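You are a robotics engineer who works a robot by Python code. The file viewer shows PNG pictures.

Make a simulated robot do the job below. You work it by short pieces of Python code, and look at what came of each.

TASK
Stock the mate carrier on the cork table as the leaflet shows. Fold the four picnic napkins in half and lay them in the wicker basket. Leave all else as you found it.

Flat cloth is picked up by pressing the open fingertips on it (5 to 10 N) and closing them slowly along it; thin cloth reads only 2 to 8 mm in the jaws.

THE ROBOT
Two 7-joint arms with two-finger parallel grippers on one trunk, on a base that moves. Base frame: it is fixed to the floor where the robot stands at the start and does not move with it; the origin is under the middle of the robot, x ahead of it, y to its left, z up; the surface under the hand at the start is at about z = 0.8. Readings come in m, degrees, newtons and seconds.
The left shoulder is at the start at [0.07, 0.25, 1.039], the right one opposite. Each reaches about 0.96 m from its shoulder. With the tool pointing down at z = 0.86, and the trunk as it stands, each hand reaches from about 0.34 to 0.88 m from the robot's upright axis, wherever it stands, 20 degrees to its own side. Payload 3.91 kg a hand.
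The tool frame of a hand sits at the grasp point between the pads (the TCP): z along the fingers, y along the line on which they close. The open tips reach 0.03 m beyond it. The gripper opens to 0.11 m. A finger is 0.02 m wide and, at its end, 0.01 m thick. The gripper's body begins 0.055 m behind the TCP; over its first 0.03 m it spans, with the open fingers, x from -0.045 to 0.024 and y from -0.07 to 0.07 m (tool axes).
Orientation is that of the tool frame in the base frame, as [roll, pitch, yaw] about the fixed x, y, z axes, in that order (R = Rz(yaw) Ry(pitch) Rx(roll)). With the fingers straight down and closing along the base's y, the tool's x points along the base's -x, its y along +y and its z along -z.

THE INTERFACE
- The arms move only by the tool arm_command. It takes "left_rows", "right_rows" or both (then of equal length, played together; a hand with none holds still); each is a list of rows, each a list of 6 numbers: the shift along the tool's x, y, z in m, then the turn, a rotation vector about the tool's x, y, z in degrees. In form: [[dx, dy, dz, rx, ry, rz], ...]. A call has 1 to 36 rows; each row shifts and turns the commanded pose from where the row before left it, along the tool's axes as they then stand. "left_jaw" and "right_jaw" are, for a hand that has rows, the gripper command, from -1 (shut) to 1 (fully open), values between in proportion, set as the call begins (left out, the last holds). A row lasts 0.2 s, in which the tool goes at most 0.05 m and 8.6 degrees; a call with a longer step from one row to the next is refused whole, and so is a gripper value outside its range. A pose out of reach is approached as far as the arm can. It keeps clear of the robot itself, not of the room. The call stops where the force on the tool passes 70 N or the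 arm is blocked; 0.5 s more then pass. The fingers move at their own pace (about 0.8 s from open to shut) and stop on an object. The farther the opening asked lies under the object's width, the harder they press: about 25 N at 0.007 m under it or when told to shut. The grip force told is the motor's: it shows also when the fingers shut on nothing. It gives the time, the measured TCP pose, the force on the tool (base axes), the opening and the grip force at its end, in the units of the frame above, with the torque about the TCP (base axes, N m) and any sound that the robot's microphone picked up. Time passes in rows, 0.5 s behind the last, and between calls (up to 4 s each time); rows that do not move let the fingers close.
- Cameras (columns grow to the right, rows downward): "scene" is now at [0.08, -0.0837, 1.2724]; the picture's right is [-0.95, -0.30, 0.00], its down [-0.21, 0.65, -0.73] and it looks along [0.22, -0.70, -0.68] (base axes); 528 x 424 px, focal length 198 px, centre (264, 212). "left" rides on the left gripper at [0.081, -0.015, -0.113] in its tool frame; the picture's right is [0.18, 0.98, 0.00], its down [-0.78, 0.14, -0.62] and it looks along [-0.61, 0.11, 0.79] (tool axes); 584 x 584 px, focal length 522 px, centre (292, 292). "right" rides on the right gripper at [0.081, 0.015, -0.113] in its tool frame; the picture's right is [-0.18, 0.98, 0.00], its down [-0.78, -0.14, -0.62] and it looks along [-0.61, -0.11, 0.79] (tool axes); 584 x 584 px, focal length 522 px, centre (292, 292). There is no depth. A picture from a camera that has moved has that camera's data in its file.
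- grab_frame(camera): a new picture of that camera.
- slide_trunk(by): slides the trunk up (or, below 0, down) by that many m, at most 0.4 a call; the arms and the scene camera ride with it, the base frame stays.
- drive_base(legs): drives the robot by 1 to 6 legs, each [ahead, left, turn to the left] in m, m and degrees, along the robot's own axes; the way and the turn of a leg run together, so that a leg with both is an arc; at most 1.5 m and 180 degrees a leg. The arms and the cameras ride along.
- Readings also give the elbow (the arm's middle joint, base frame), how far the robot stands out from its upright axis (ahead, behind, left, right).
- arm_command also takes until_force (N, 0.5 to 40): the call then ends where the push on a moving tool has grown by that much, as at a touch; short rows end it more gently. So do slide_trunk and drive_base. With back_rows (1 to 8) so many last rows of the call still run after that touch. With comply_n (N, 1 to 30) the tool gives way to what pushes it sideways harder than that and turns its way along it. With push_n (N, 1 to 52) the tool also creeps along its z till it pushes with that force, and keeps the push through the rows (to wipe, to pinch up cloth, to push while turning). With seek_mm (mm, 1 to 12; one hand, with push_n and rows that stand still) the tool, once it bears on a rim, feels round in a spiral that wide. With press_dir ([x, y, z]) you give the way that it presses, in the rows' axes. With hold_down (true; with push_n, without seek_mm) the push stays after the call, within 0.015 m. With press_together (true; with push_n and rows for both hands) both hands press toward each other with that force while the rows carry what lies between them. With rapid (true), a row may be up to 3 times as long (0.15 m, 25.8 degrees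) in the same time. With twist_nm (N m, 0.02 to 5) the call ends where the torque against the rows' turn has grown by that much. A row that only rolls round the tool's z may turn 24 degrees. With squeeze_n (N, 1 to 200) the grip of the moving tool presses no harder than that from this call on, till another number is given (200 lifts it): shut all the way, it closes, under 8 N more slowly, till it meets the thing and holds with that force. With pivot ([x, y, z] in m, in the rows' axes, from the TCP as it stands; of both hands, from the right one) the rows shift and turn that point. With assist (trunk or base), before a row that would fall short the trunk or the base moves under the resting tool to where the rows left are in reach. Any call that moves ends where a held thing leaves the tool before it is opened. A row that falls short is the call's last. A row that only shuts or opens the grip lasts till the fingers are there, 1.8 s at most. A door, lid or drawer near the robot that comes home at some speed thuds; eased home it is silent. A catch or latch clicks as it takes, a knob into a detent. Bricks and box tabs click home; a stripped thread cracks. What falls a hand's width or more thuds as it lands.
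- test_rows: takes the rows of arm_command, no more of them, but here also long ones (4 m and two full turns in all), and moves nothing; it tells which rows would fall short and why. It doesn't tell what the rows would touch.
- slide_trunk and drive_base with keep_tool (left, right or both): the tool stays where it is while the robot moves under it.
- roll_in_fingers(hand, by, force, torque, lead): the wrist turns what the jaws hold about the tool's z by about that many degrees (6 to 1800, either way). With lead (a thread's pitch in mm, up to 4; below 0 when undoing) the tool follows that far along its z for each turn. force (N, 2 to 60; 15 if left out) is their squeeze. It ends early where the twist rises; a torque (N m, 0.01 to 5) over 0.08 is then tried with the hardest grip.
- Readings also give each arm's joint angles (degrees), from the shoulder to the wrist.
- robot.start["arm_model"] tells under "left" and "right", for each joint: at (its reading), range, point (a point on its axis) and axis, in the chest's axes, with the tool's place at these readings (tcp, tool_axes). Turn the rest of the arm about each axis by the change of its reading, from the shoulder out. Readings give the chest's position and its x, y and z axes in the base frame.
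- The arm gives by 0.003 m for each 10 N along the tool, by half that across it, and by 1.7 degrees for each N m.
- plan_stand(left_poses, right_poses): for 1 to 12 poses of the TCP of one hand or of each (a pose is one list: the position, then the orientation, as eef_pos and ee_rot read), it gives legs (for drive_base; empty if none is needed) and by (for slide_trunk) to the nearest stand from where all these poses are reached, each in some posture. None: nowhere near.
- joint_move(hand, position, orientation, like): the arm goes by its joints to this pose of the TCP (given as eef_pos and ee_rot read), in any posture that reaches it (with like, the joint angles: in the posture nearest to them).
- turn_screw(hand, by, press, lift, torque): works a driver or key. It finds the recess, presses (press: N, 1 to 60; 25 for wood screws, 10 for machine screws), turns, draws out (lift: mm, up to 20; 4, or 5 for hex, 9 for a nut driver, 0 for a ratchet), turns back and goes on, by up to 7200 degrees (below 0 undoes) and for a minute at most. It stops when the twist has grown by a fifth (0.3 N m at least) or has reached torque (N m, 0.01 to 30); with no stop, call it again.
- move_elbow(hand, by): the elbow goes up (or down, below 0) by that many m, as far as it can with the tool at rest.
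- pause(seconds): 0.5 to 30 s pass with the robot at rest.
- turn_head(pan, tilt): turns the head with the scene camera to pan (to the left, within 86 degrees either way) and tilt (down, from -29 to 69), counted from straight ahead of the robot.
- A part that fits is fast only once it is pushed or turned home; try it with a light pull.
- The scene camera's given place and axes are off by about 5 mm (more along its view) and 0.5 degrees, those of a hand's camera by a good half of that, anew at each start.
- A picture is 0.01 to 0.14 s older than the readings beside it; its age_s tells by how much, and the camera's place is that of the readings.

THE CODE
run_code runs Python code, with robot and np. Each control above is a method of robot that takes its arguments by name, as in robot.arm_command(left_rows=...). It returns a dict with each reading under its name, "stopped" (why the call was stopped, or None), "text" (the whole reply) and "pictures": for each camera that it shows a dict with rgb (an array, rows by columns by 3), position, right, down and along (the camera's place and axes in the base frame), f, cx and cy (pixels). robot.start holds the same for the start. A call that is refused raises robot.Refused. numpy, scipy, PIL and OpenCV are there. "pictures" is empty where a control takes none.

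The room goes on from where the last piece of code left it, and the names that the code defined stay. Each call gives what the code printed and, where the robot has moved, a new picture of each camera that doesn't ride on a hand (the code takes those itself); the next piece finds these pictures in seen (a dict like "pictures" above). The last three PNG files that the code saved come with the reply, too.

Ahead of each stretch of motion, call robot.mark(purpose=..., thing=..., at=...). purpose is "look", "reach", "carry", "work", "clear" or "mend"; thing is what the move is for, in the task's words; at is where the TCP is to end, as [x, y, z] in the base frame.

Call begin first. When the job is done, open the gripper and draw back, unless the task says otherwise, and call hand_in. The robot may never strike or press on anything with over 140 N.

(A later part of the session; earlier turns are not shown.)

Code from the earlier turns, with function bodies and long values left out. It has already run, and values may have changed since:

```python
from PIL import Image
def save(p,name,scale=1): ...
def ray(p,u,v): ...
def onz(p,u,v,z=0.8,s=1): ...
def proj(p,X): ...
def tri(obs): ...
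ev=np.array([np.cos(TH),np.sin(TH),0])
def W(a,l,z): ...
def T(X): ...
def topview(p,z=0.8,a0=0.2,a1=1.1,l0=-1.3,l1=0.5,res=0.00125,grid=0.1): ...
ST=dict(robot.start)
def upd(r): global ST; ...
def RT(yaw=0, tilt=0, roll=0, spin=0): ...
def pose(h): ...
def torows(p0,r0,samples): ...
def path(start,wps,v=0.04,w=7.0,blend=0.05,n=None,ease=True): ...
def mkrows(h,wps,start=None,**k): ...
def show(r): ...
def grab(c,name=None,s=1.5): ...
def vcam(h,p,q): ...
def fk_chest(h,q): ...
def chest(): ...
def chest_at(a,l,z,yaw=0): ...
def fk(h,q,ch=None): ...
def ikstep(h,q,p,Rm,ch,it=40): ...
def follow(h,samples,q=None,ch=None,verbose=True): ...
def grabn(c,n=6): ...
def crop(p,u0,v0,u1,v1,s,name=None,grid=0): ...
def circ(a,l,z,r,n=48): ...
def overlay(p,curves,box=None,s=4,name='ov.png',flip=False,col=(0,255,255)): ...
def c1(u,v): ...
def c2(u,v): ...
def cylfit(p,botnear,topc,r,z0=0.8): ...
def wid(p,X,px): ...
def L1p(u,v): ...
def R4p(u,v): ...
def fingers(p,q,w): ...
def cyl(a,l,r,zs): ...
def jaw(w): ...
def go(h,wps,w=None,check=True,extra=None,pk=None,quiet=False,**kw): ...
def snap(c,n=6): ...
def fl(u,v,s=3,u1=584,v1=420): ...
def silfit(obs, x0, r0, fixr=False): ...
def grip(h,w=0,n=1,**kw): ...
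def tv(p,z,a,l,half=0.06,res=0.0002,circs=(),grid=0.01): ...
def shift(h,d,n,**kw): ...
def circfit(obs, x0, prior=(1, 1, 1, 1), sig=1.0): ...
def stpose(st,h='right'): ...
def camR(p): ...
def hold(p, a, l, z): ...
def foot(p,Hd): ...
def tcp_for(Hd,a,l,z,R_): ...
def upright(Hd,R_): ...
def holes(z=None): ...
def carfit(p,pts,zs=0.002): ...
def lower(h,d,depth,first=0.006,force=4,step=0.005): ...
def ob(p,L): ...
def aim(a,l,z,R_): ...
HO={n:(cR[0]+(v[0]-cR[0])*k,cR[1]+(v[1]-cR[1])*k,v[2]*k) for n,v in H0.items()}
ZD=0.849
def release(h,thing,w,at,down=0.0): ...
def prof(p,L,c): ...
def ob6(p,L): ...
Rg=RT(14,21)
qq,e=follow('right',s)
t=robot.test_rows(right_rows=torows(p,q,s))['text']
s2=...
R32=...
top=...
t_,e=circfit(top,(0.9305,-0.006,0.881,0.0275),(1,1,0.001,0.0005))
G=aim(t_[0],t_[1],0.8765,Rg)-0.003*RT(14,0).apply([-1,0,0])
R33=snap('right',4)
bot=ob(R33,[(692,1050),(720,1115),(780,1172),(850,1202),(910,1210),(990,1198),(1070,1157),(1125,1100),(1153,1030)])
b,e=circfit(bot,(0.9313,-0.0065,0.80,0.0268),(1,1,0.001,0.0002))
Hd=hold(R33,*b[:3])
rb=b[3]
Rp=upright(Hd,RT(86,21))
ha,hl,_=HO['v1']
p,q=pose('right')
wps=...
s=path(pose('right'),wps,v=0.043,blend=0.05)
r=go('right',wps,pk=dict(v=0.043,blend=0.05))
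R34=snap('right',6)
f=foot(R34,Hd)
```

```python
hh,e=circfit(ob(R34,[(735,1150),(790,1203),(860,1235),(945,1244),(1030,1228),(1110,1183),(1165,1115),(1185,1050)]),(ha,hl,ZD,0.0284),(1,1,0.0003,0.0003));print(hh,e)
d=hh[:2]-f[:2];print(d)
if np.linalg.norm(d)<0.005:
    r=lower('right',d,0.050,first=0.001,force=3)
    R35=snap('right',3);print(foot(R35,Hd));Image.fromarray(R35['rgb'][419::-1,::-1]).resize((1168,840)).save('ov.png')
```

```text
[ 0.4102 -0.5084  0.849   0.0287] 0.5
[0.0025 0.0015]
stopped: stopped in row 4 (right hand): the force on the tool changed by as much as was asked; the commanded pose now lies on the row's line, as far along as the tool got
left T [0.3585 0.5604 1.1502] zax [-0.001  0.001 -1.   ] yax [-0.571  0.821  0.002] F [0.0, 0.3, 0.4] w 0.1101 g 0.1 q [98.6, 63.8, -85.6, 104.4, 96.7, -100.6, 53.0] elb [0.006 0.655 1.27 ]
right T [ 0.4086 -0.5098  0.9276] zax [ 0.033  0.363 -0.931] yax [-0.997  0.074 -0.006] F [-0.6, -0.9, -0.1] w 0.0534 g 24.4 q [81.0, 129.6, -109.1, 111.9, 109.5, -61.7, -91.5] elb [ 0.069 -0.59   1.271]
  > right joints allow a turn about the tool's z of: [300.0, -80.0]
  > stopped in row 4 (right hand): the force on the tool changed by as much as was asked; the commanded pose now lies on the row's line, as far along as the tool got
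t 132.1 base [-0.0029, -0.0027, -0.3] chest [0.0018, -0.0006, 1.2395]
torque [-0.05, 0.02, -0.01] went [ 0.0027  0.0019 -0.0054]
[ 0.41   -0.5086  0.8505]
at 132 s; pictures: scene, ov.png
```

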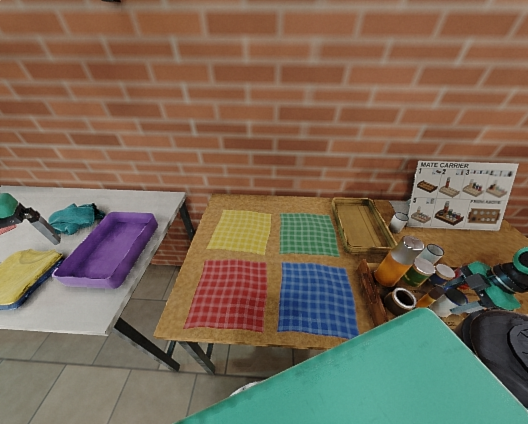

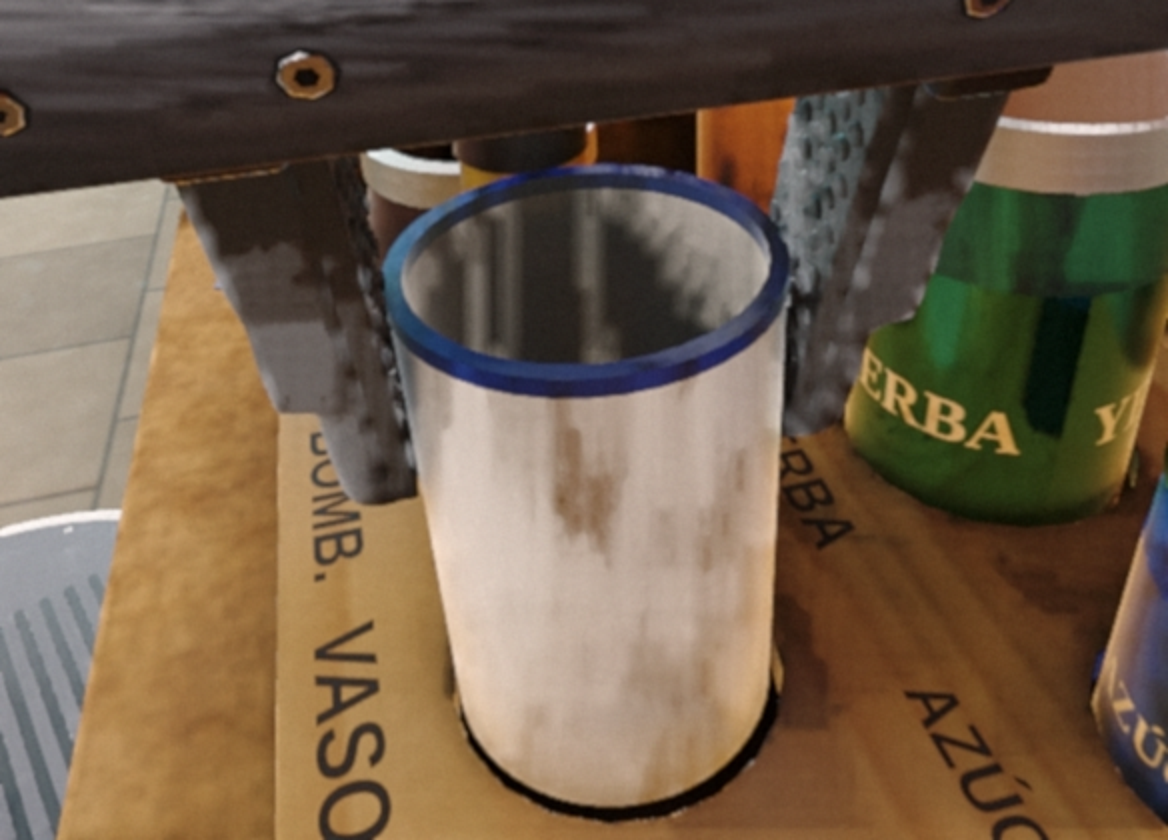

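```python
r=lower('right',(-0.0001,-0.0014),0.045,first=0.0,force=3)
R36=snap('right',3);print(foot(R36,Hd));Image.fromarray(R36['rgb'][419::-1,::-1]).resize((1168,840)).save('ov.png')
```

```text
stopped: stopped in row 10 (right hand): the force on the tool changed by as much as was asked; the commanded pose now lies on the row's line, as far along as the tool got
left T [0.3587 0.5602 1.1502] zax [-0.001  0.001 -1.   ] yax [-0.571  0.821  0.002] F [0.2, 0.0, 0.1] w 0.1101 g 0.0 q [98.6, 63.8, -85.6, 104.4, 96.7, -100.7, 53.0] elb [0.006 0.655 1.27 ]
right T [ 0.4088 -0.511   0.8894] zax [ 0.033  0.365 -0.93 ] yax [-0.997  0.074 -0.006] F [0.1, 0.0, -0.2] w 0.0534 g 24.5 q [82.3, 126.9, -115.4, 109.3, 109.0, -56.9, -93.4] elb [ 0.085 -0.595  1.261]
  > right joints allow a turn about the tool's z of: [300.0, -80.0]
  > stopped in row 10 (right hand): the force on the tool changed by as much as was asked; the commanded pose now lies on the row's line, as far along as the tool got
t 134.7 base [-0.0029, -0.0027, -0.3] chest [0.0019, -0.0009, 1.2394]
torque [0.01, -0.01, 0.0] went [ 0.0003 -0.0012 -0.0382]
[ 0.4104 -0.5093  0.8125]
at 135 s; pictures: scene, ov.png
```

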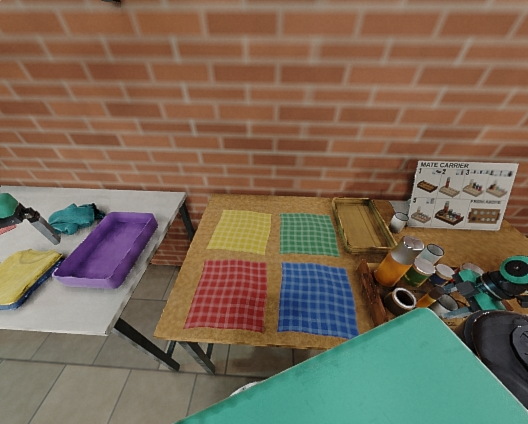

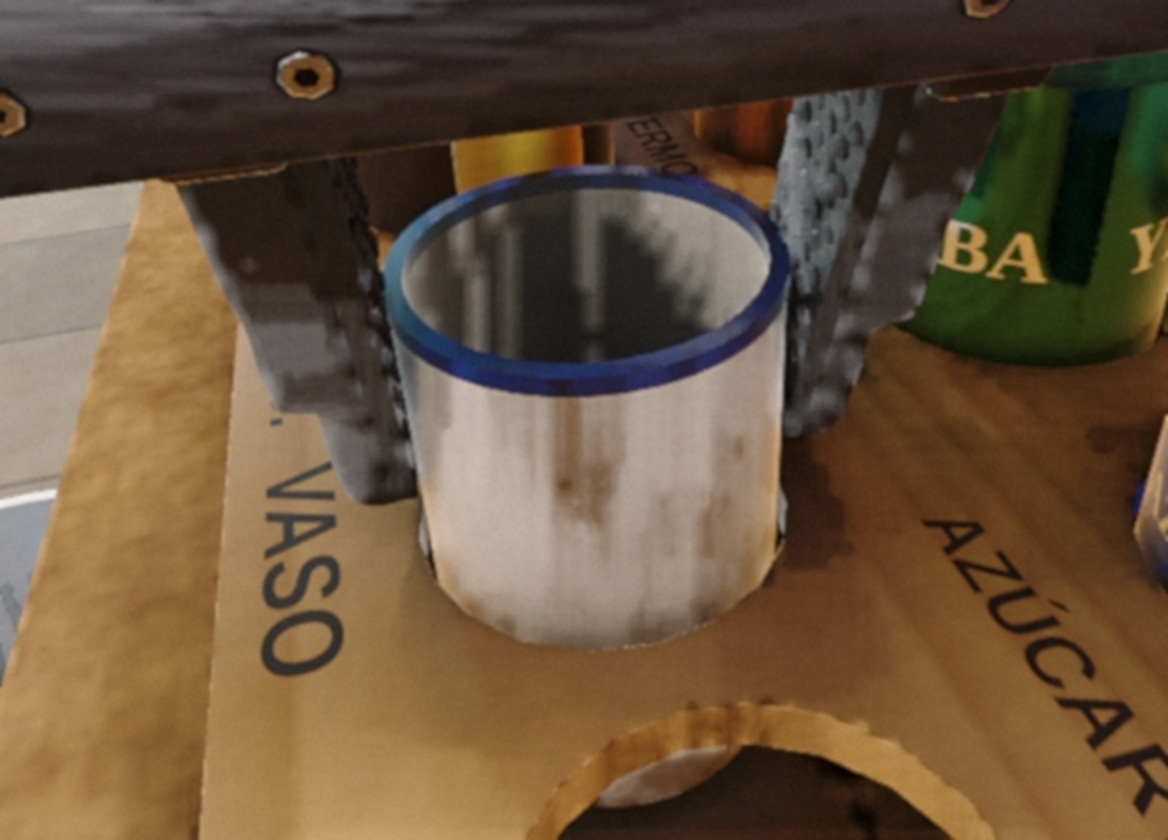

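```python
p,q=pose('right');zt=q.apply([0,0,1])
Rg=RT(40,7);G=aim(0.611,-0.596,0.876,Rg)
wps=[(p-0.06*zt,q),(W(0.42,-0.555,0.995),RT(82,18)),(G-0.115*Rg.apply([0,0,1]),Rg),(G-0.085*Rg.apply([0,0,1]),Rg)]
s=path(pose('right'),wps+[(G,Rg)],v=0.045,blend=0.04);qq,e=follow('right',s);t=robot.test_rows(right_rows=torows(p,q,s))['text'];print(len(s),t)
if 'every row' in t:
    release('right','the first cup',0.069,p-0.06*zt,down=0.0015)
    robot.mark(purpose="reach",thing="the second cup",at=list(G))
    r=go('right',wps,pk=dict(v=0.042,blend=0.04))
    R37=snap('right',6)
    overlay(R37,cyl(0.611,-0.596,0.0276,[0.8,0.881]),(0,0,584,420),3,'ov.png',flip=True);
```

```text
right [  67.  100. -101.   79.  107.  -53.  -44.] err 0.0 elbow [ 0.276 -0.586  1.255]
14 every row is in reach
open 0.0696 [0.1, -0.1, -0.3] None
stopped: None
left T [0.3586 0.56   1.1504] zax [-0.001  0.001 -1.   ] yax [-0.571  0.821  0.002] F [-0.5, 0.1, 0.5] w 0.1101 g 0.1 q [98.5, 64.0, -85.7, 104.6, 96.6, -100.5, 53.1] elb [0.004 0.655 1.271]
right T [ 0.6026 -0.6026  0.9608] zax [ 0.094  0.08  -0.992] yax [-0.64   0.768  0.002] F [0.0, -0.1, 0.1] w 0.0696 g 0.1 q [67.7, 106.6, -89.8, 84.5, 103.9, -64.2, -42.4] elb [ 0.234 -0.595  1.277]
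  > right joints allow a turn about the tool's z of: [210.0, -130.0]
t 138.5 base [-0.0029, -0.0027, -0.3] chest [0.003, -0.0013, 1.2407]
at 139 s; pictures: scene, ov.png
```

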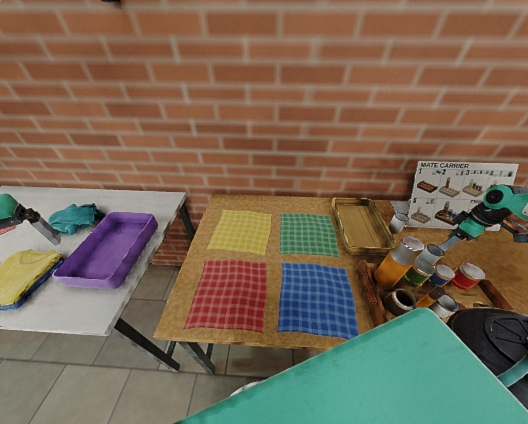

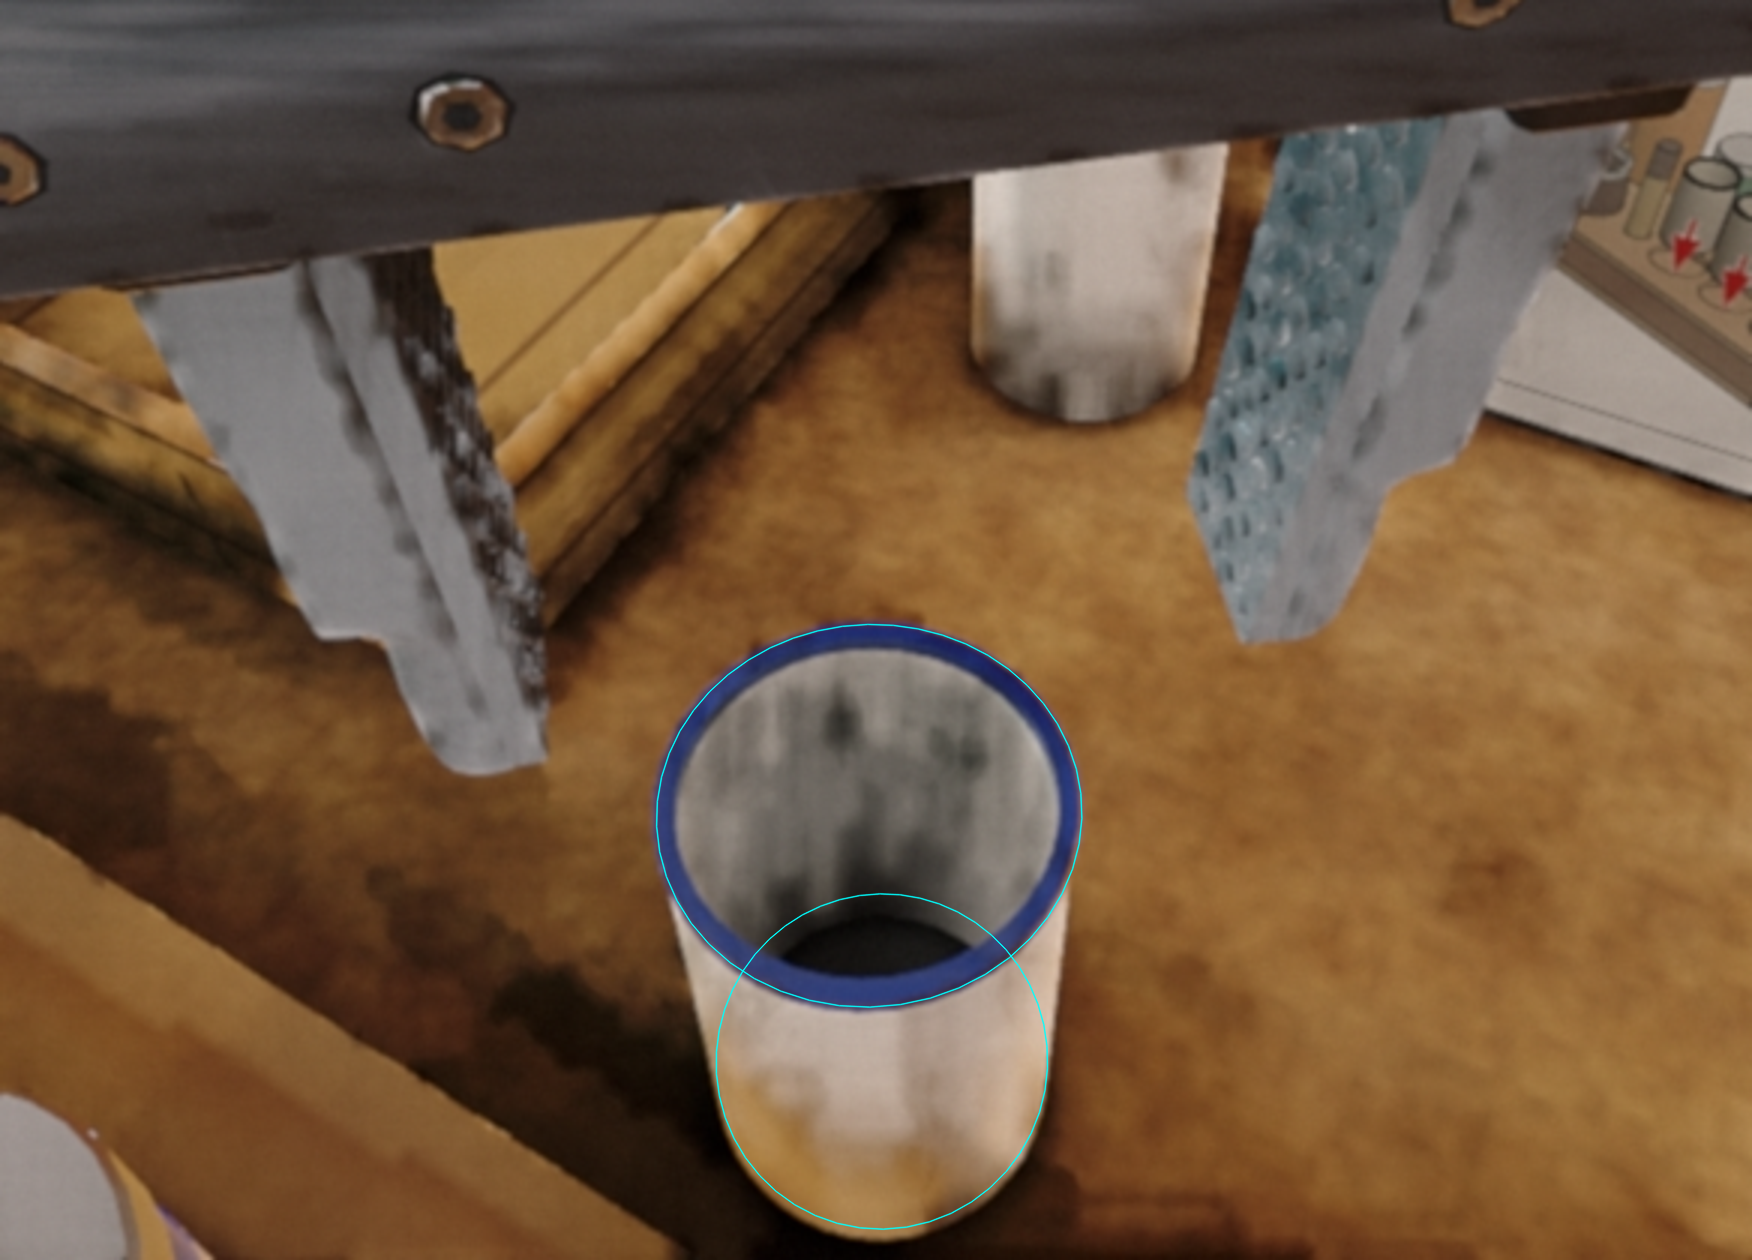

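```python
G=aim(0.6098,-0.597,0.8765,Rg)
robot.mark(purpose="reach",thing="the second cup",at=list(G))
r=go('right',[(G,Rg)],pk=dict(v=0.03),quiet=True);print(r['stopped'],ST['right_wrist_force'],T(pose('right')[0]))
r=grip('right');print(ST['right_ft_torque'])
R38=snap('right',4)
overlay(R38,cyl(0.6098,-0.597,0.0268,[0.8,0.883]),(0,0,584,420),3,'ov.png',flip=True);
```

```text
None [0.3, 0.1, 0.1] [ 0.6086 -0.5958  0.8764]
stopped: None
left T [0.3591 0.5603 1.1502] zax [-0.001  0.001 -1.   ] yax [-0.571  0.821  0.002] F [0.0, 0.0, 0.1] w 0.1101 g 0.0 q [98.6, 63.9, -85.6, 104.6, 96.7, -100.6, 53.1] elb [0.004 0.655 1.271]
right T [ 0.6089 -0.5958  0.8764] zax [ 0.092  0.075 -0.993] yax [-0.641  0.767 -0.002] F [0.0, 0.3, 0.6] w 0.0534 g 24.7 q [66.8, 100.4, -100.3, 80.3, 106.4, -53.0, -43.6] elb [ 0.272 -0.587  1.258]
  > right joints allow a turn about the tool's z of: [210.0, -130.0]
t 141.0 base [-0.0029, -0.0027, -0.3] chest [0.0028, -0.001, 1.2398]
[0.08, -0.02, 0.01]
at 141 s; pictures: scene, ov.png
```

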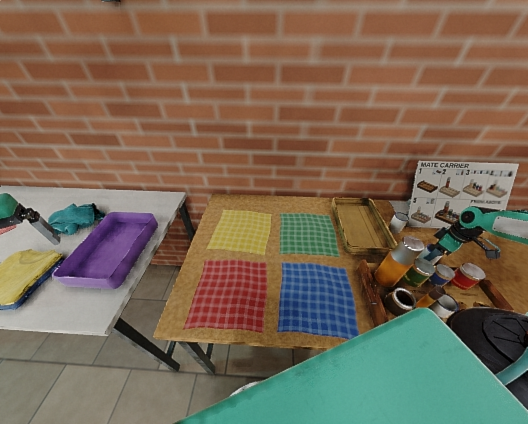

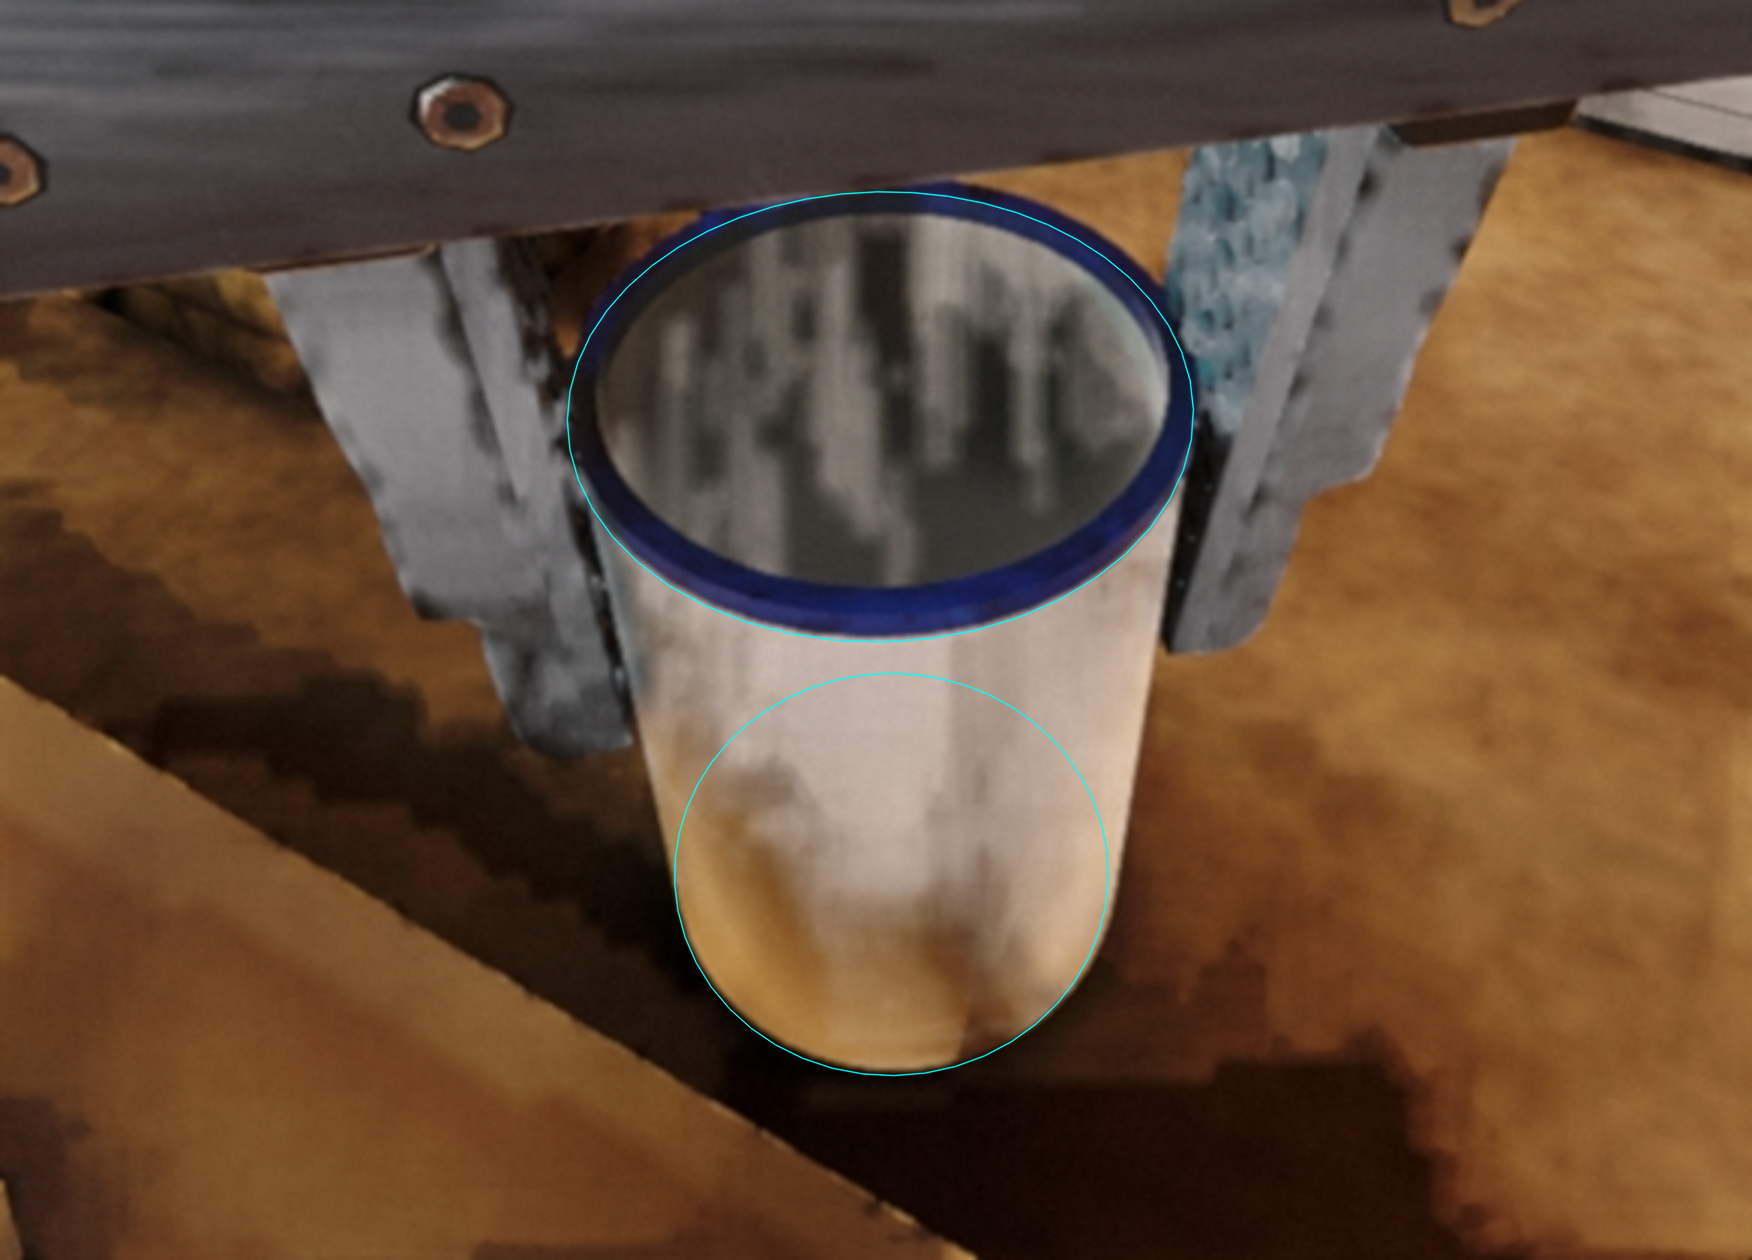

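```python
bot=ob(R38,[(680,915),(705,980),(760,1033),(830,1063),(895,1070),(970,1058),(1040,1020),(1092,960),(1113,900)]);b,e=circfit(bot,(0.6098,-0.597,0.80,0.0268),(1,1,0.001,0.0002));print(b,e)
Hd=hold(R38,*b[:3]);rb=b[3]
Rp=upright(Hd,RT(86,7));ha,hl,_=HO['v2']
p,q=pose('right')
wps=[(p+[0,0,0.105],q),tcp_for(Hd,0.575,-0.592,0.95,RT(52,7)),tcp_for(Hd,0.44,-0.582,0.95,Rp),tcp_for(Hd,ha,hl-0.002,0.92,Rp),tcp_for(Hd,ha,hl,0.860,Rp)]
s=path(pose('right'),wps,v=0.04,blend=0.03);print(len(s));follow('right',s)
print([np.round(T(pp+rr_.apply(Hd['t'])),3).tolist() for pp,rr_ in s])
robot.mark(purpose="carry",thing="the second cup",at=list(tcp_for(Hd,ha,hl,0.81,Rp)[0]))
r=go('right',wps,pk=dict(v=0.036,blend=0.03))
R39=snap('right',6);f=foot(R39,Hd);print(f)
overlay(R39,holes()+cyl(f[0],f[1],rb,[f[2]]),(0,0,584,420),3,'ov.png',flip=True);
```

```text
[ 0.6101 -0.5971  0.8007  0.027 ] 0.72
14
right [  77.  129. -105.  109.   98.  -63.  -88.] err 0.0 elbow [ 0.075 -0.59   1.289]
[[0.61, -0.597, 0.814], [0.61, -0.597, 0.843], [0.61, -0.597, 0.882], [0.602, -0.596, 0.915], [0.583, -0.593, 0.94], [0.559, -0.591, 0.95], [0.532, -0.589, 0.95], [0.506, -0.587, 0.95], [0.479, -0.585, 0.95], [0.452, -0.583, 0.95], [0.425, -0.581, 0.935], [0.41, -0.579, 0.902], [0.41, -0.578, 0.873], [0.41, -0.578, 0.86]]
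stopped: None
left T [0.359  0.5604 1.15  ] zax [-0.001  0.001 -1.   ] yax [-0.571  0.821  0.002] F [-0.2, -0.1, 0.4] w 0.1101 g 0.1 q [98.3, 63.9, -85.7, 104.5, 96.5, -100.4, 53.0] elb [0.005 0.655 1.272]
right T [ 0.4079 -0.579   0.9356] zax [ 0.015  0.123 -0.992] yax [-0.998  0.064 -0.007] F [0.1, -0.2, -0.7] w 0.0534 g 25.0 q [77.1, 129.6, -105.3, 108.8, 97.8, -62.6, -88.7] elb [ 0.072 -0.589  1.29 ]
  > right joints allow a turn about the tool's z of: [300.0, -80.0]
t 144.5 base [-0.0029, -0.0027, -0.3] chest [0.0019, -0.0007, 1.2418]
[ 0.4095 -0.5796  0.8601]
at 144 s; pictures: scene, ov.png
```

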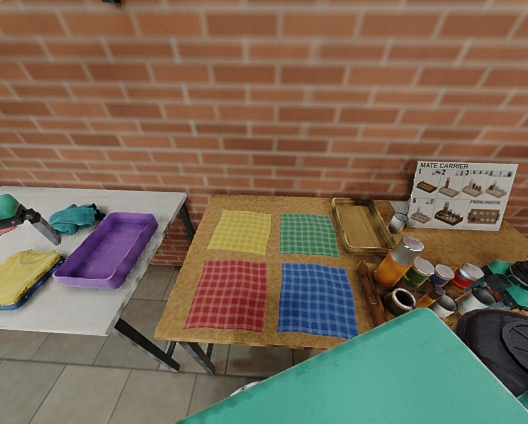

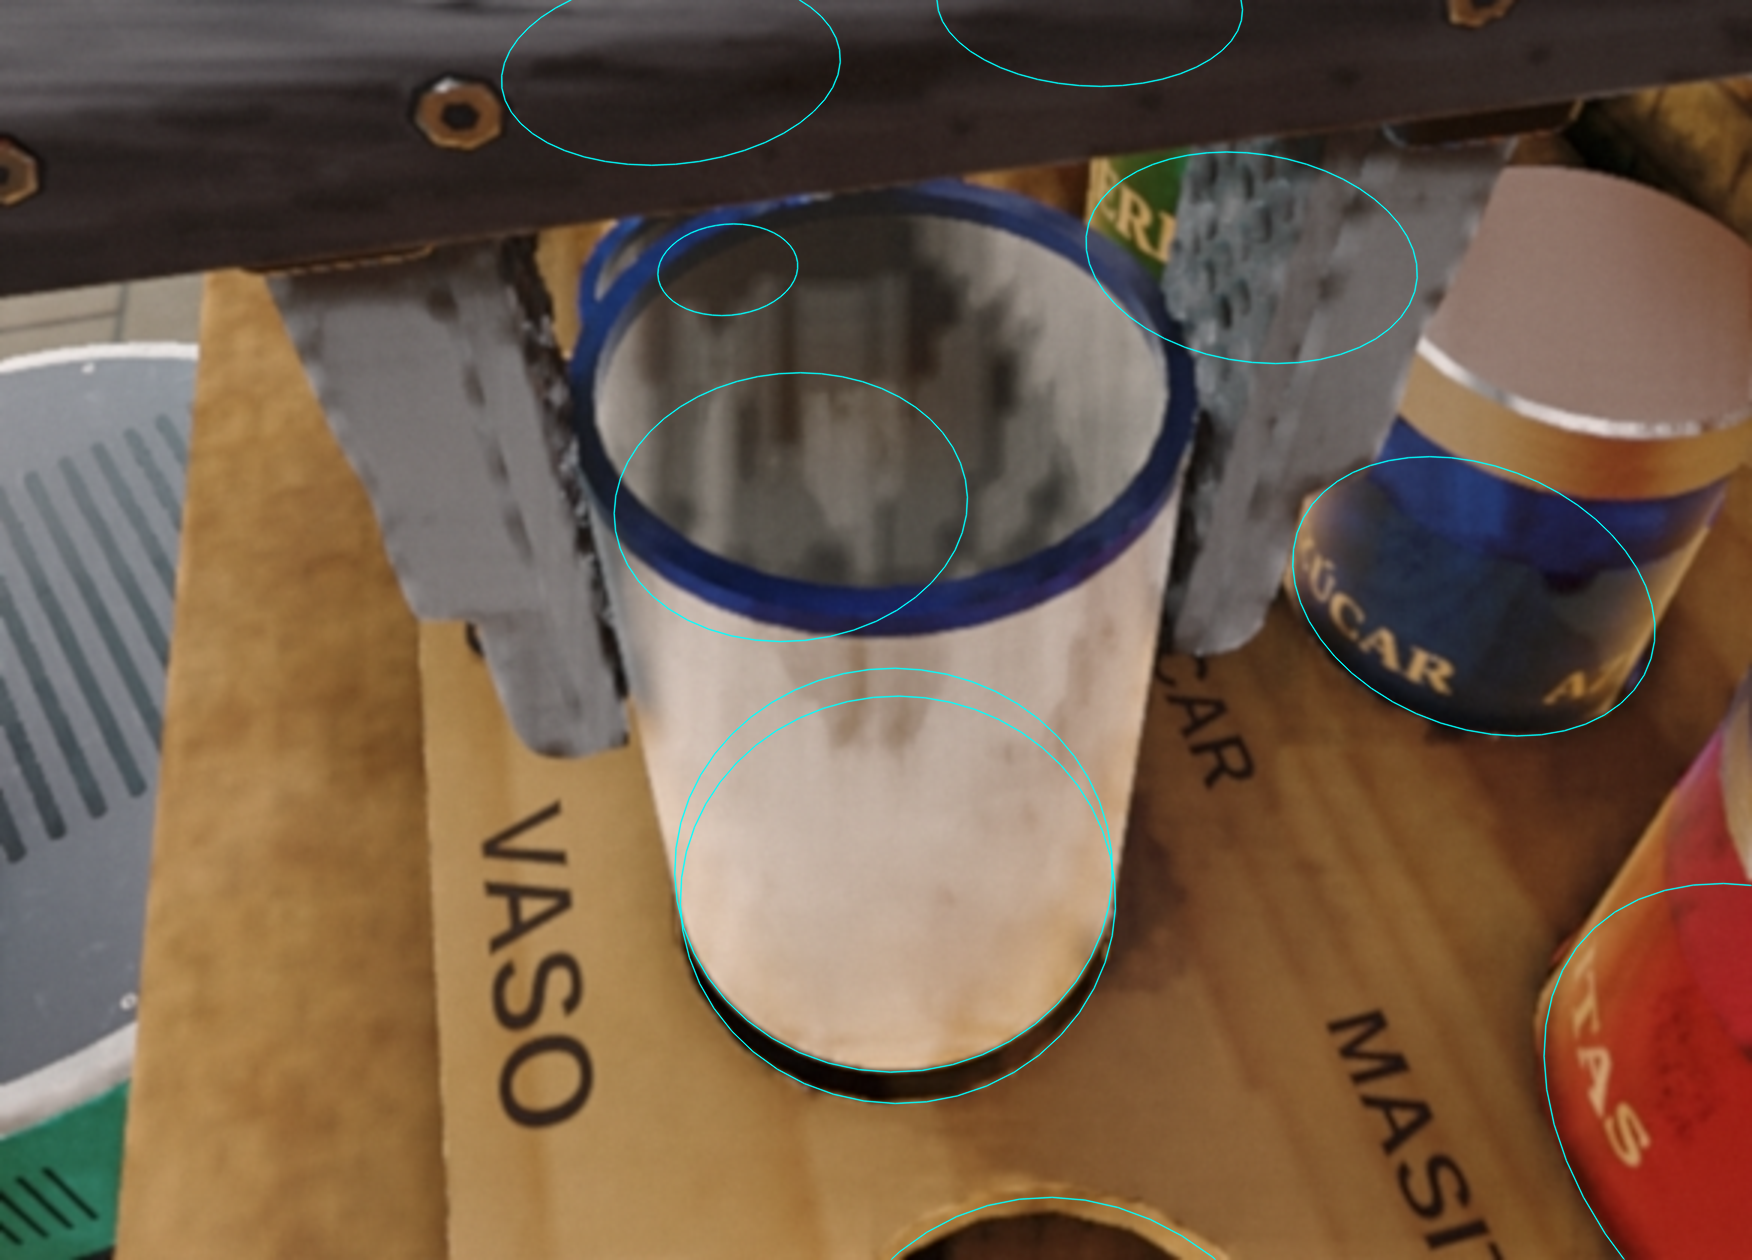

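```python
hh,e=circfit(ob(R39,[(680,950),(705,1005),(755,1058),(820,1092),(895,1101),(975,1088),(1045,1045),(1095,985),(1112,930)]),(ha,hl,ZD,0.0287),(1,1,0.0003,0.0003));print(hh,e)
d=hh[:2]-f[:2]-[0,0.0011];print(d)
if np.linalg.norm(d)<0.005:
    r=lower('right',d,0.054,first=0.003,force=3)
    R40=snap('right',3);print(foot(R40,Hd));Image.fromarray(R40['rgb'][419::-1,::-1]).resize((1168,840)).save('ov.png')
```

```text
[ 0.41   -0.5771  0.849   0.0287] 0.31
[0.0005 0.0014]
stopped: stopped in row 12 (right hand): the force on the tool changed by as much as was asked; the commanded pose now lies on the row's line, as far along as the tool got
left T [0.359  0.5605 1.15  ] zax [-0.001  0.001 -1.   ] yax [-0.571  0.821  0.002] F [-0.1, 0.3, 0.3] w 0.1101 g 0.0 q [98.3, 63.9, -85.8, 104.5, 96.4, -100.3, 53.0] elb [0.005 0.655 1.272]
right T [ 0.4085 -0.578   0.8867] zax [ 0.013  0.123 -0.992] yax [-0.998  0.063 -0.005] F [0.1, -0.3, 0.0] w 0.0534 g 24.8 q [79.1, 126.1, -113.4, 106.1, 95.7, -56.4, -88.5] elb [ 0.093 -0.595  1.277]
  > right joints allow a turn about the tool's z of: [300.0, -80.0]
  > stopped in row 12 (right hand): the force on the tool changed by as much as was asked; the commanded pose now lies on the row's line, as far along as the tool got
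t 147.5 base [-0.0029, -0.0027, -0.3] chest [0.0021, -0.0008, 1.2428]
torque [0.03, 0.04, 0.0] went [ 0.0006  0.001  -0.0489]
[ 0.41   -0.5785  0.8113]
at 148 s; pictures: scene, ov.png
```

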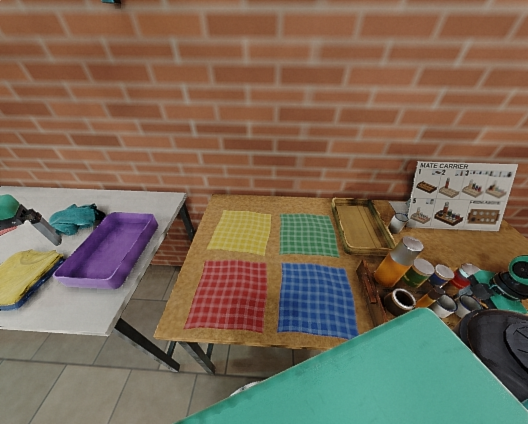

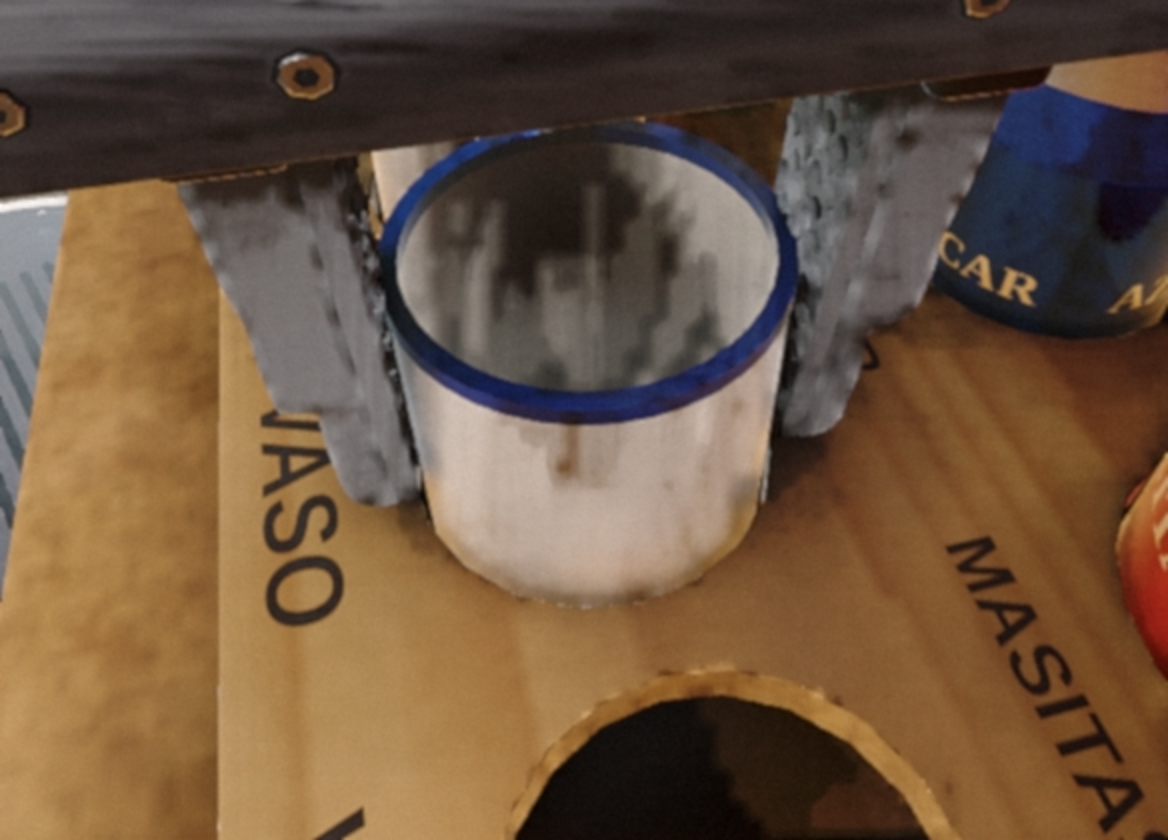

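```python
p,q=pose('right');zt=q.apply([0,0,1])
Rg=RT(42,7);G=aim(0.7865,-0.5555,0.876,Rg)
wps=[(p-0.06*zt,q),(W(0.42,-0.59,1.0),RT(83,7)),(W(0.73,-0.57,0.99),Rg),(G-0.085*Rg.apply([0,0,1]),Rg)]
s=path(pose('right'),wps+[(G,Rg)],v=0.045,blend=0.04);qq,e=follow('right',s);t=robot.test_rows(right_rows=torows(p,q,s))['text'];print(len(s),t)
if 'every row' in t:
    release('right','the second cup',0.069,p-0.06*zt,down=0.0)
    robot.mark(purpose="reach",thing="the third cup",at=list(G))
    r=go('right',wps,pk=dict(v=0.042,blend=0.04))
    R41=snap('right',6)
    overlay(R41,cyl(0.7865,-0.5555,0.027,[0.8,0.883]),(0,0,584,420),3,'ov.png',flip=True);
```

```text
right [ 66.  72. -89.  42. 108. -66. -53.] err 0.0001 elbow [ 0.427 -0.496  1.187]
15 every row is in reach
open 0.0693 [0.2, -0.1, 0.0] None
stopped: None
left T [0.3589 0.5601 1.1504] zax [-0.001  0.001 -1.   ] yax [-0.571  0.821  0.002] F [-0.1, -0.2, 0.1] w 0.1101 g 0.0 q [98.3, 64.2, -85.7, 104.9, 96.5, -100.3, 53.2] elb [0.003 0.655 1.273]
right T [ 0.7795 -0.563   0.9599] zax [ 0.089  0.08  -0.993] yax [-0.668  0.744 -0.   ] F [0.1, -0.2, -0.1] w 0.0693 g 0.1 q [70.6, 79.3, -81.1, 51.6, 98.8, -75.0, -48.3] elb [ 0.397 -0.525  1.215]
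  > right joints allow a turn about the tool's z of: [220.0, -120.0]
t 151.4 base [-0.0029, -0.0027, -0.3] chest [0.0039, -0.0011, 1.2435]
at 151 s; pictures: scene, ov.png
```

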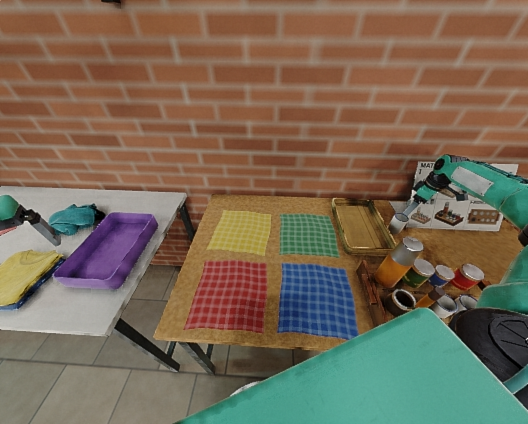

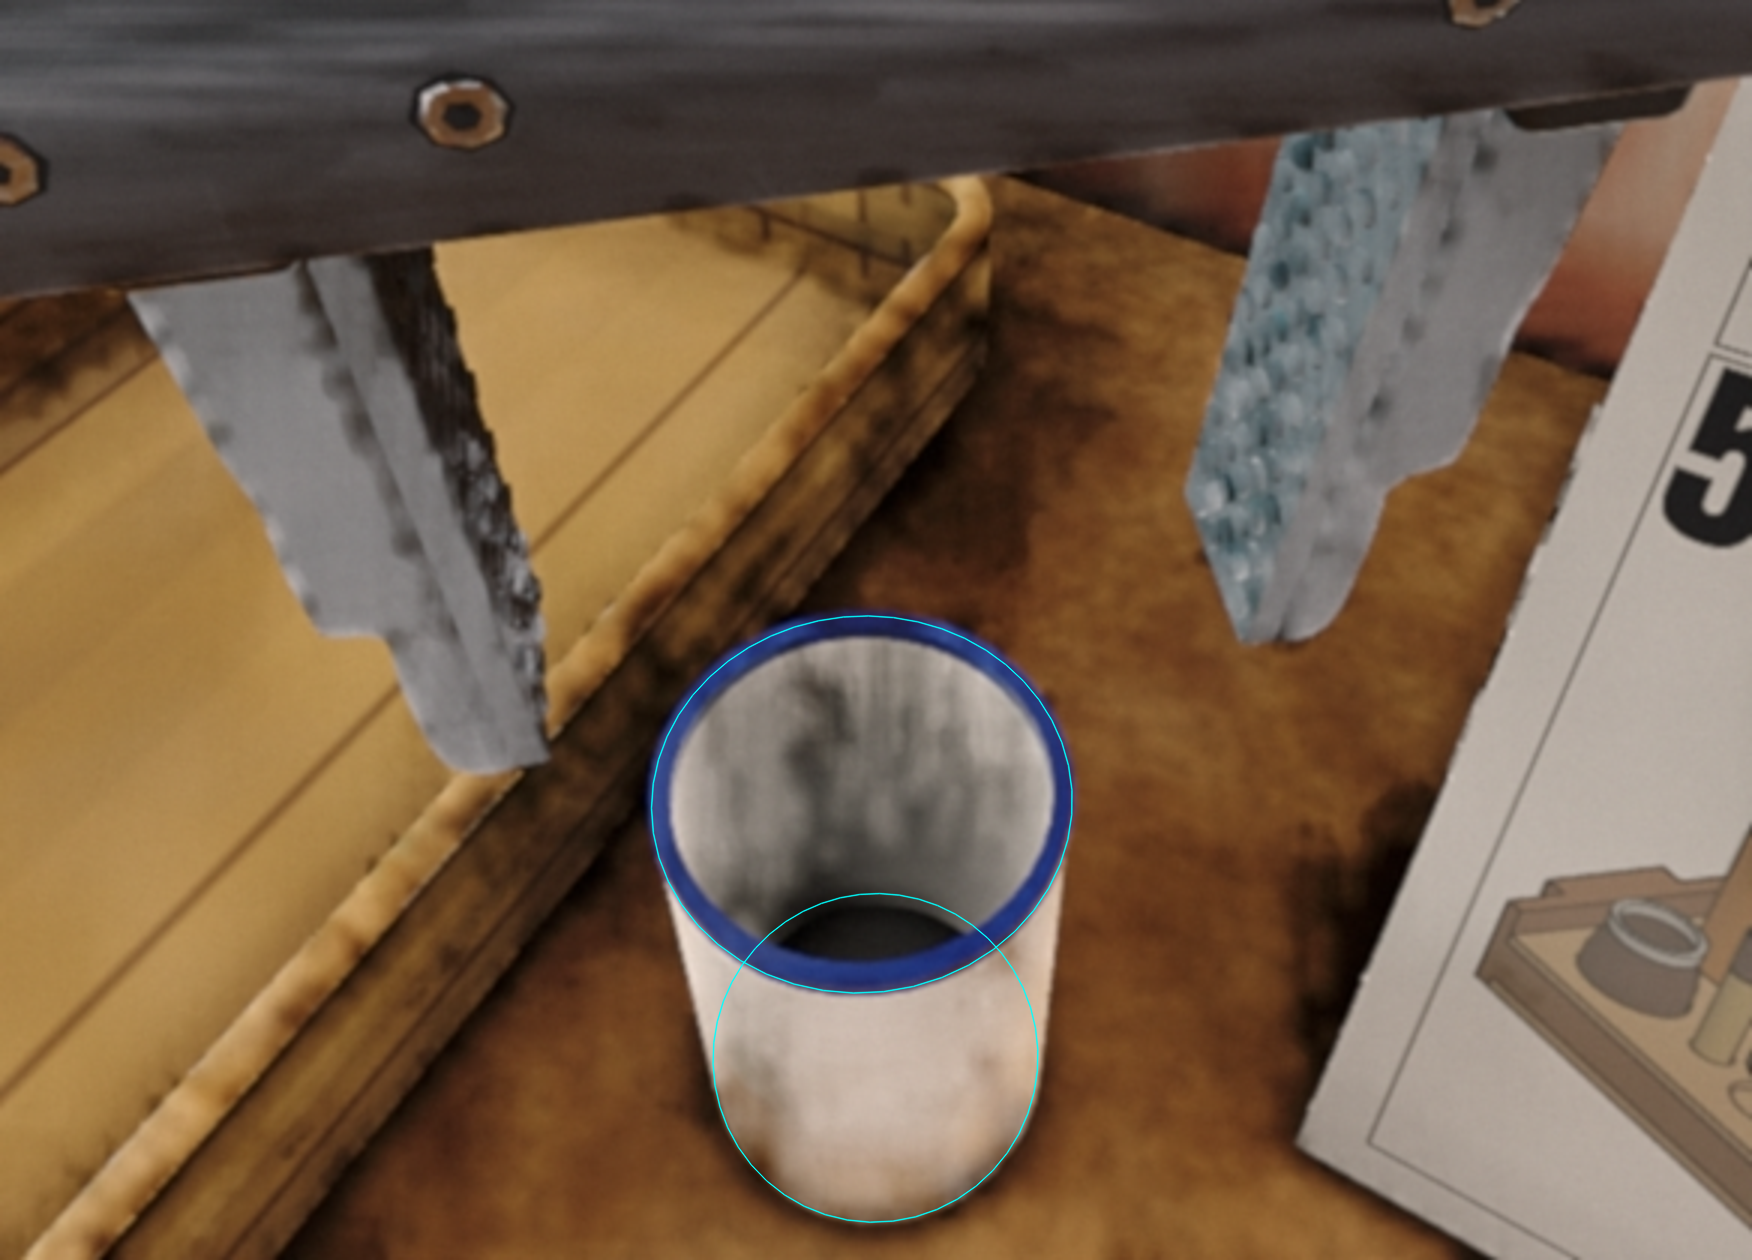

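```python
G=aim(0.7863,-0.5557,0.8765,Rg)
robot.mark(purpose="reach",thing="the third cup",at=list(G))
r=go('right',[(G,Rg)],pk=dict(v=0.03),quiet=True);print(r['stopped'],ST['right_wrist_force'],T(pose('right')[0]))
r=grip('right');print(ST['right_ft_torque'])
R42=snap('right',4)
if 0.052<ST['right_gripper_width']<0.055:
    Hd=hold(R42,0.7863,-0.5557,0.8007)
    Rp=upright(Hd,RT(84,7));ha,hl,_=HO['v3']
    p,q=pose('right')
    wps=[(p+[0,0,0.07]-0.008*ev,q),tcp_for(Hd,0.62,-0.615,0.95,RT(62,7)),tcp_for(Hd,0.44,-0.645,0.95,Rp),tcp_for(Hd,ha,hl-0.001,0.92,Rp),tcp_for(Hd,ha,hl,0.861,Rp)]
    s=path(pose('right'),wps,v=0.04,blend=0.03);print(len(s));follow('right',s)
    robot.mark(purpose="carry",thing="the third cup",at=list(tcp_for(Hd,ha,hl,0.81,Rp)[0]))
    r=go('right',wps,pk=dict(v=0.038,blend=0.03))
    R43=snap('right',6);f=foot(R43,Hd);print(f)
    overlay(R43,holes()+cyl(f[0],f[1],0.027,[f[2]]),(0,0,584,420),3,'ov.png',flip=True);
```

```text
None [0.0, 0.0, 0.0] [ 0.7856 -0.5541  0.877 ]
stopped: None
left T [0.3589 0.5604 1.1502] zax [-0.001  0.001 -1.   ] yax [-0.571  0.821  0.002] F [-0.1, -0.1, 0.2] w 0.1101 g 0.1 q [98.4, 64.1, -85.7, 104.8, 96.6, -100.4, 53.2] elb [0.003 0.655 1.272]
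right T [ 0.7852 -0.5538  0.8774] zax [ 0.089  0.08  -0.993] yax [-0.669  0.743 -0.   ] F [0.4, 0.8, 3.7] w 0.0534 g 24.9 q [64.3, 73.8, -85.5, 45.0, 105.5, -66.3, -51.8] elb [ 0.42  -0.503  1.187]
  > right joints allow a turn about the tool's z of: [220.0, -120.0]
t 155.1 base [-0.0029, -0.0027, -0.3] chest [0.0037, -0.0008, 1.242]
[0.03, 0.07, 0.0]
16
right [  78.  128. -106.   97.  102.  -65.  -97.] err 0.0001 elbow [ 0.08  -0.591  1.285]
stopped: None
left T [0.3591 0.5603 1.1502] zax [-0.001  0.001 -1.   ] yax [-0.571  0.821  0.002] F [-0.2, 0.1, 0.3] w 0.1101 g 0.1 q [98.4, 63.9, -85.7, 104.4, 96.5, -100.5, 53.0] elb [0.006 0.655 1.271]
right T [ 0.4068 -0.6454  0.9353] zax [ 0.011  0.116 -0.993] yax [-0.994  0.108  0.002] F [0.3, -0.1, -0.6] w 0.0534 g 25.2 q [78.6, 128.8, -105.9, 97.9, 101.6, -65.2, -96.7] elb [ 0.076 -0.592  1.283]
  > right joints allow a turn about the tool's z of: [300.0, -70.0]
t 159.0 base [-0.0029, -0.0027, -0.3] chest [0.0021, -0.001, 1.2411]
[ 0.4083 -0.647   0.8587]
at 159 s; pictures: scene, ov.png
```

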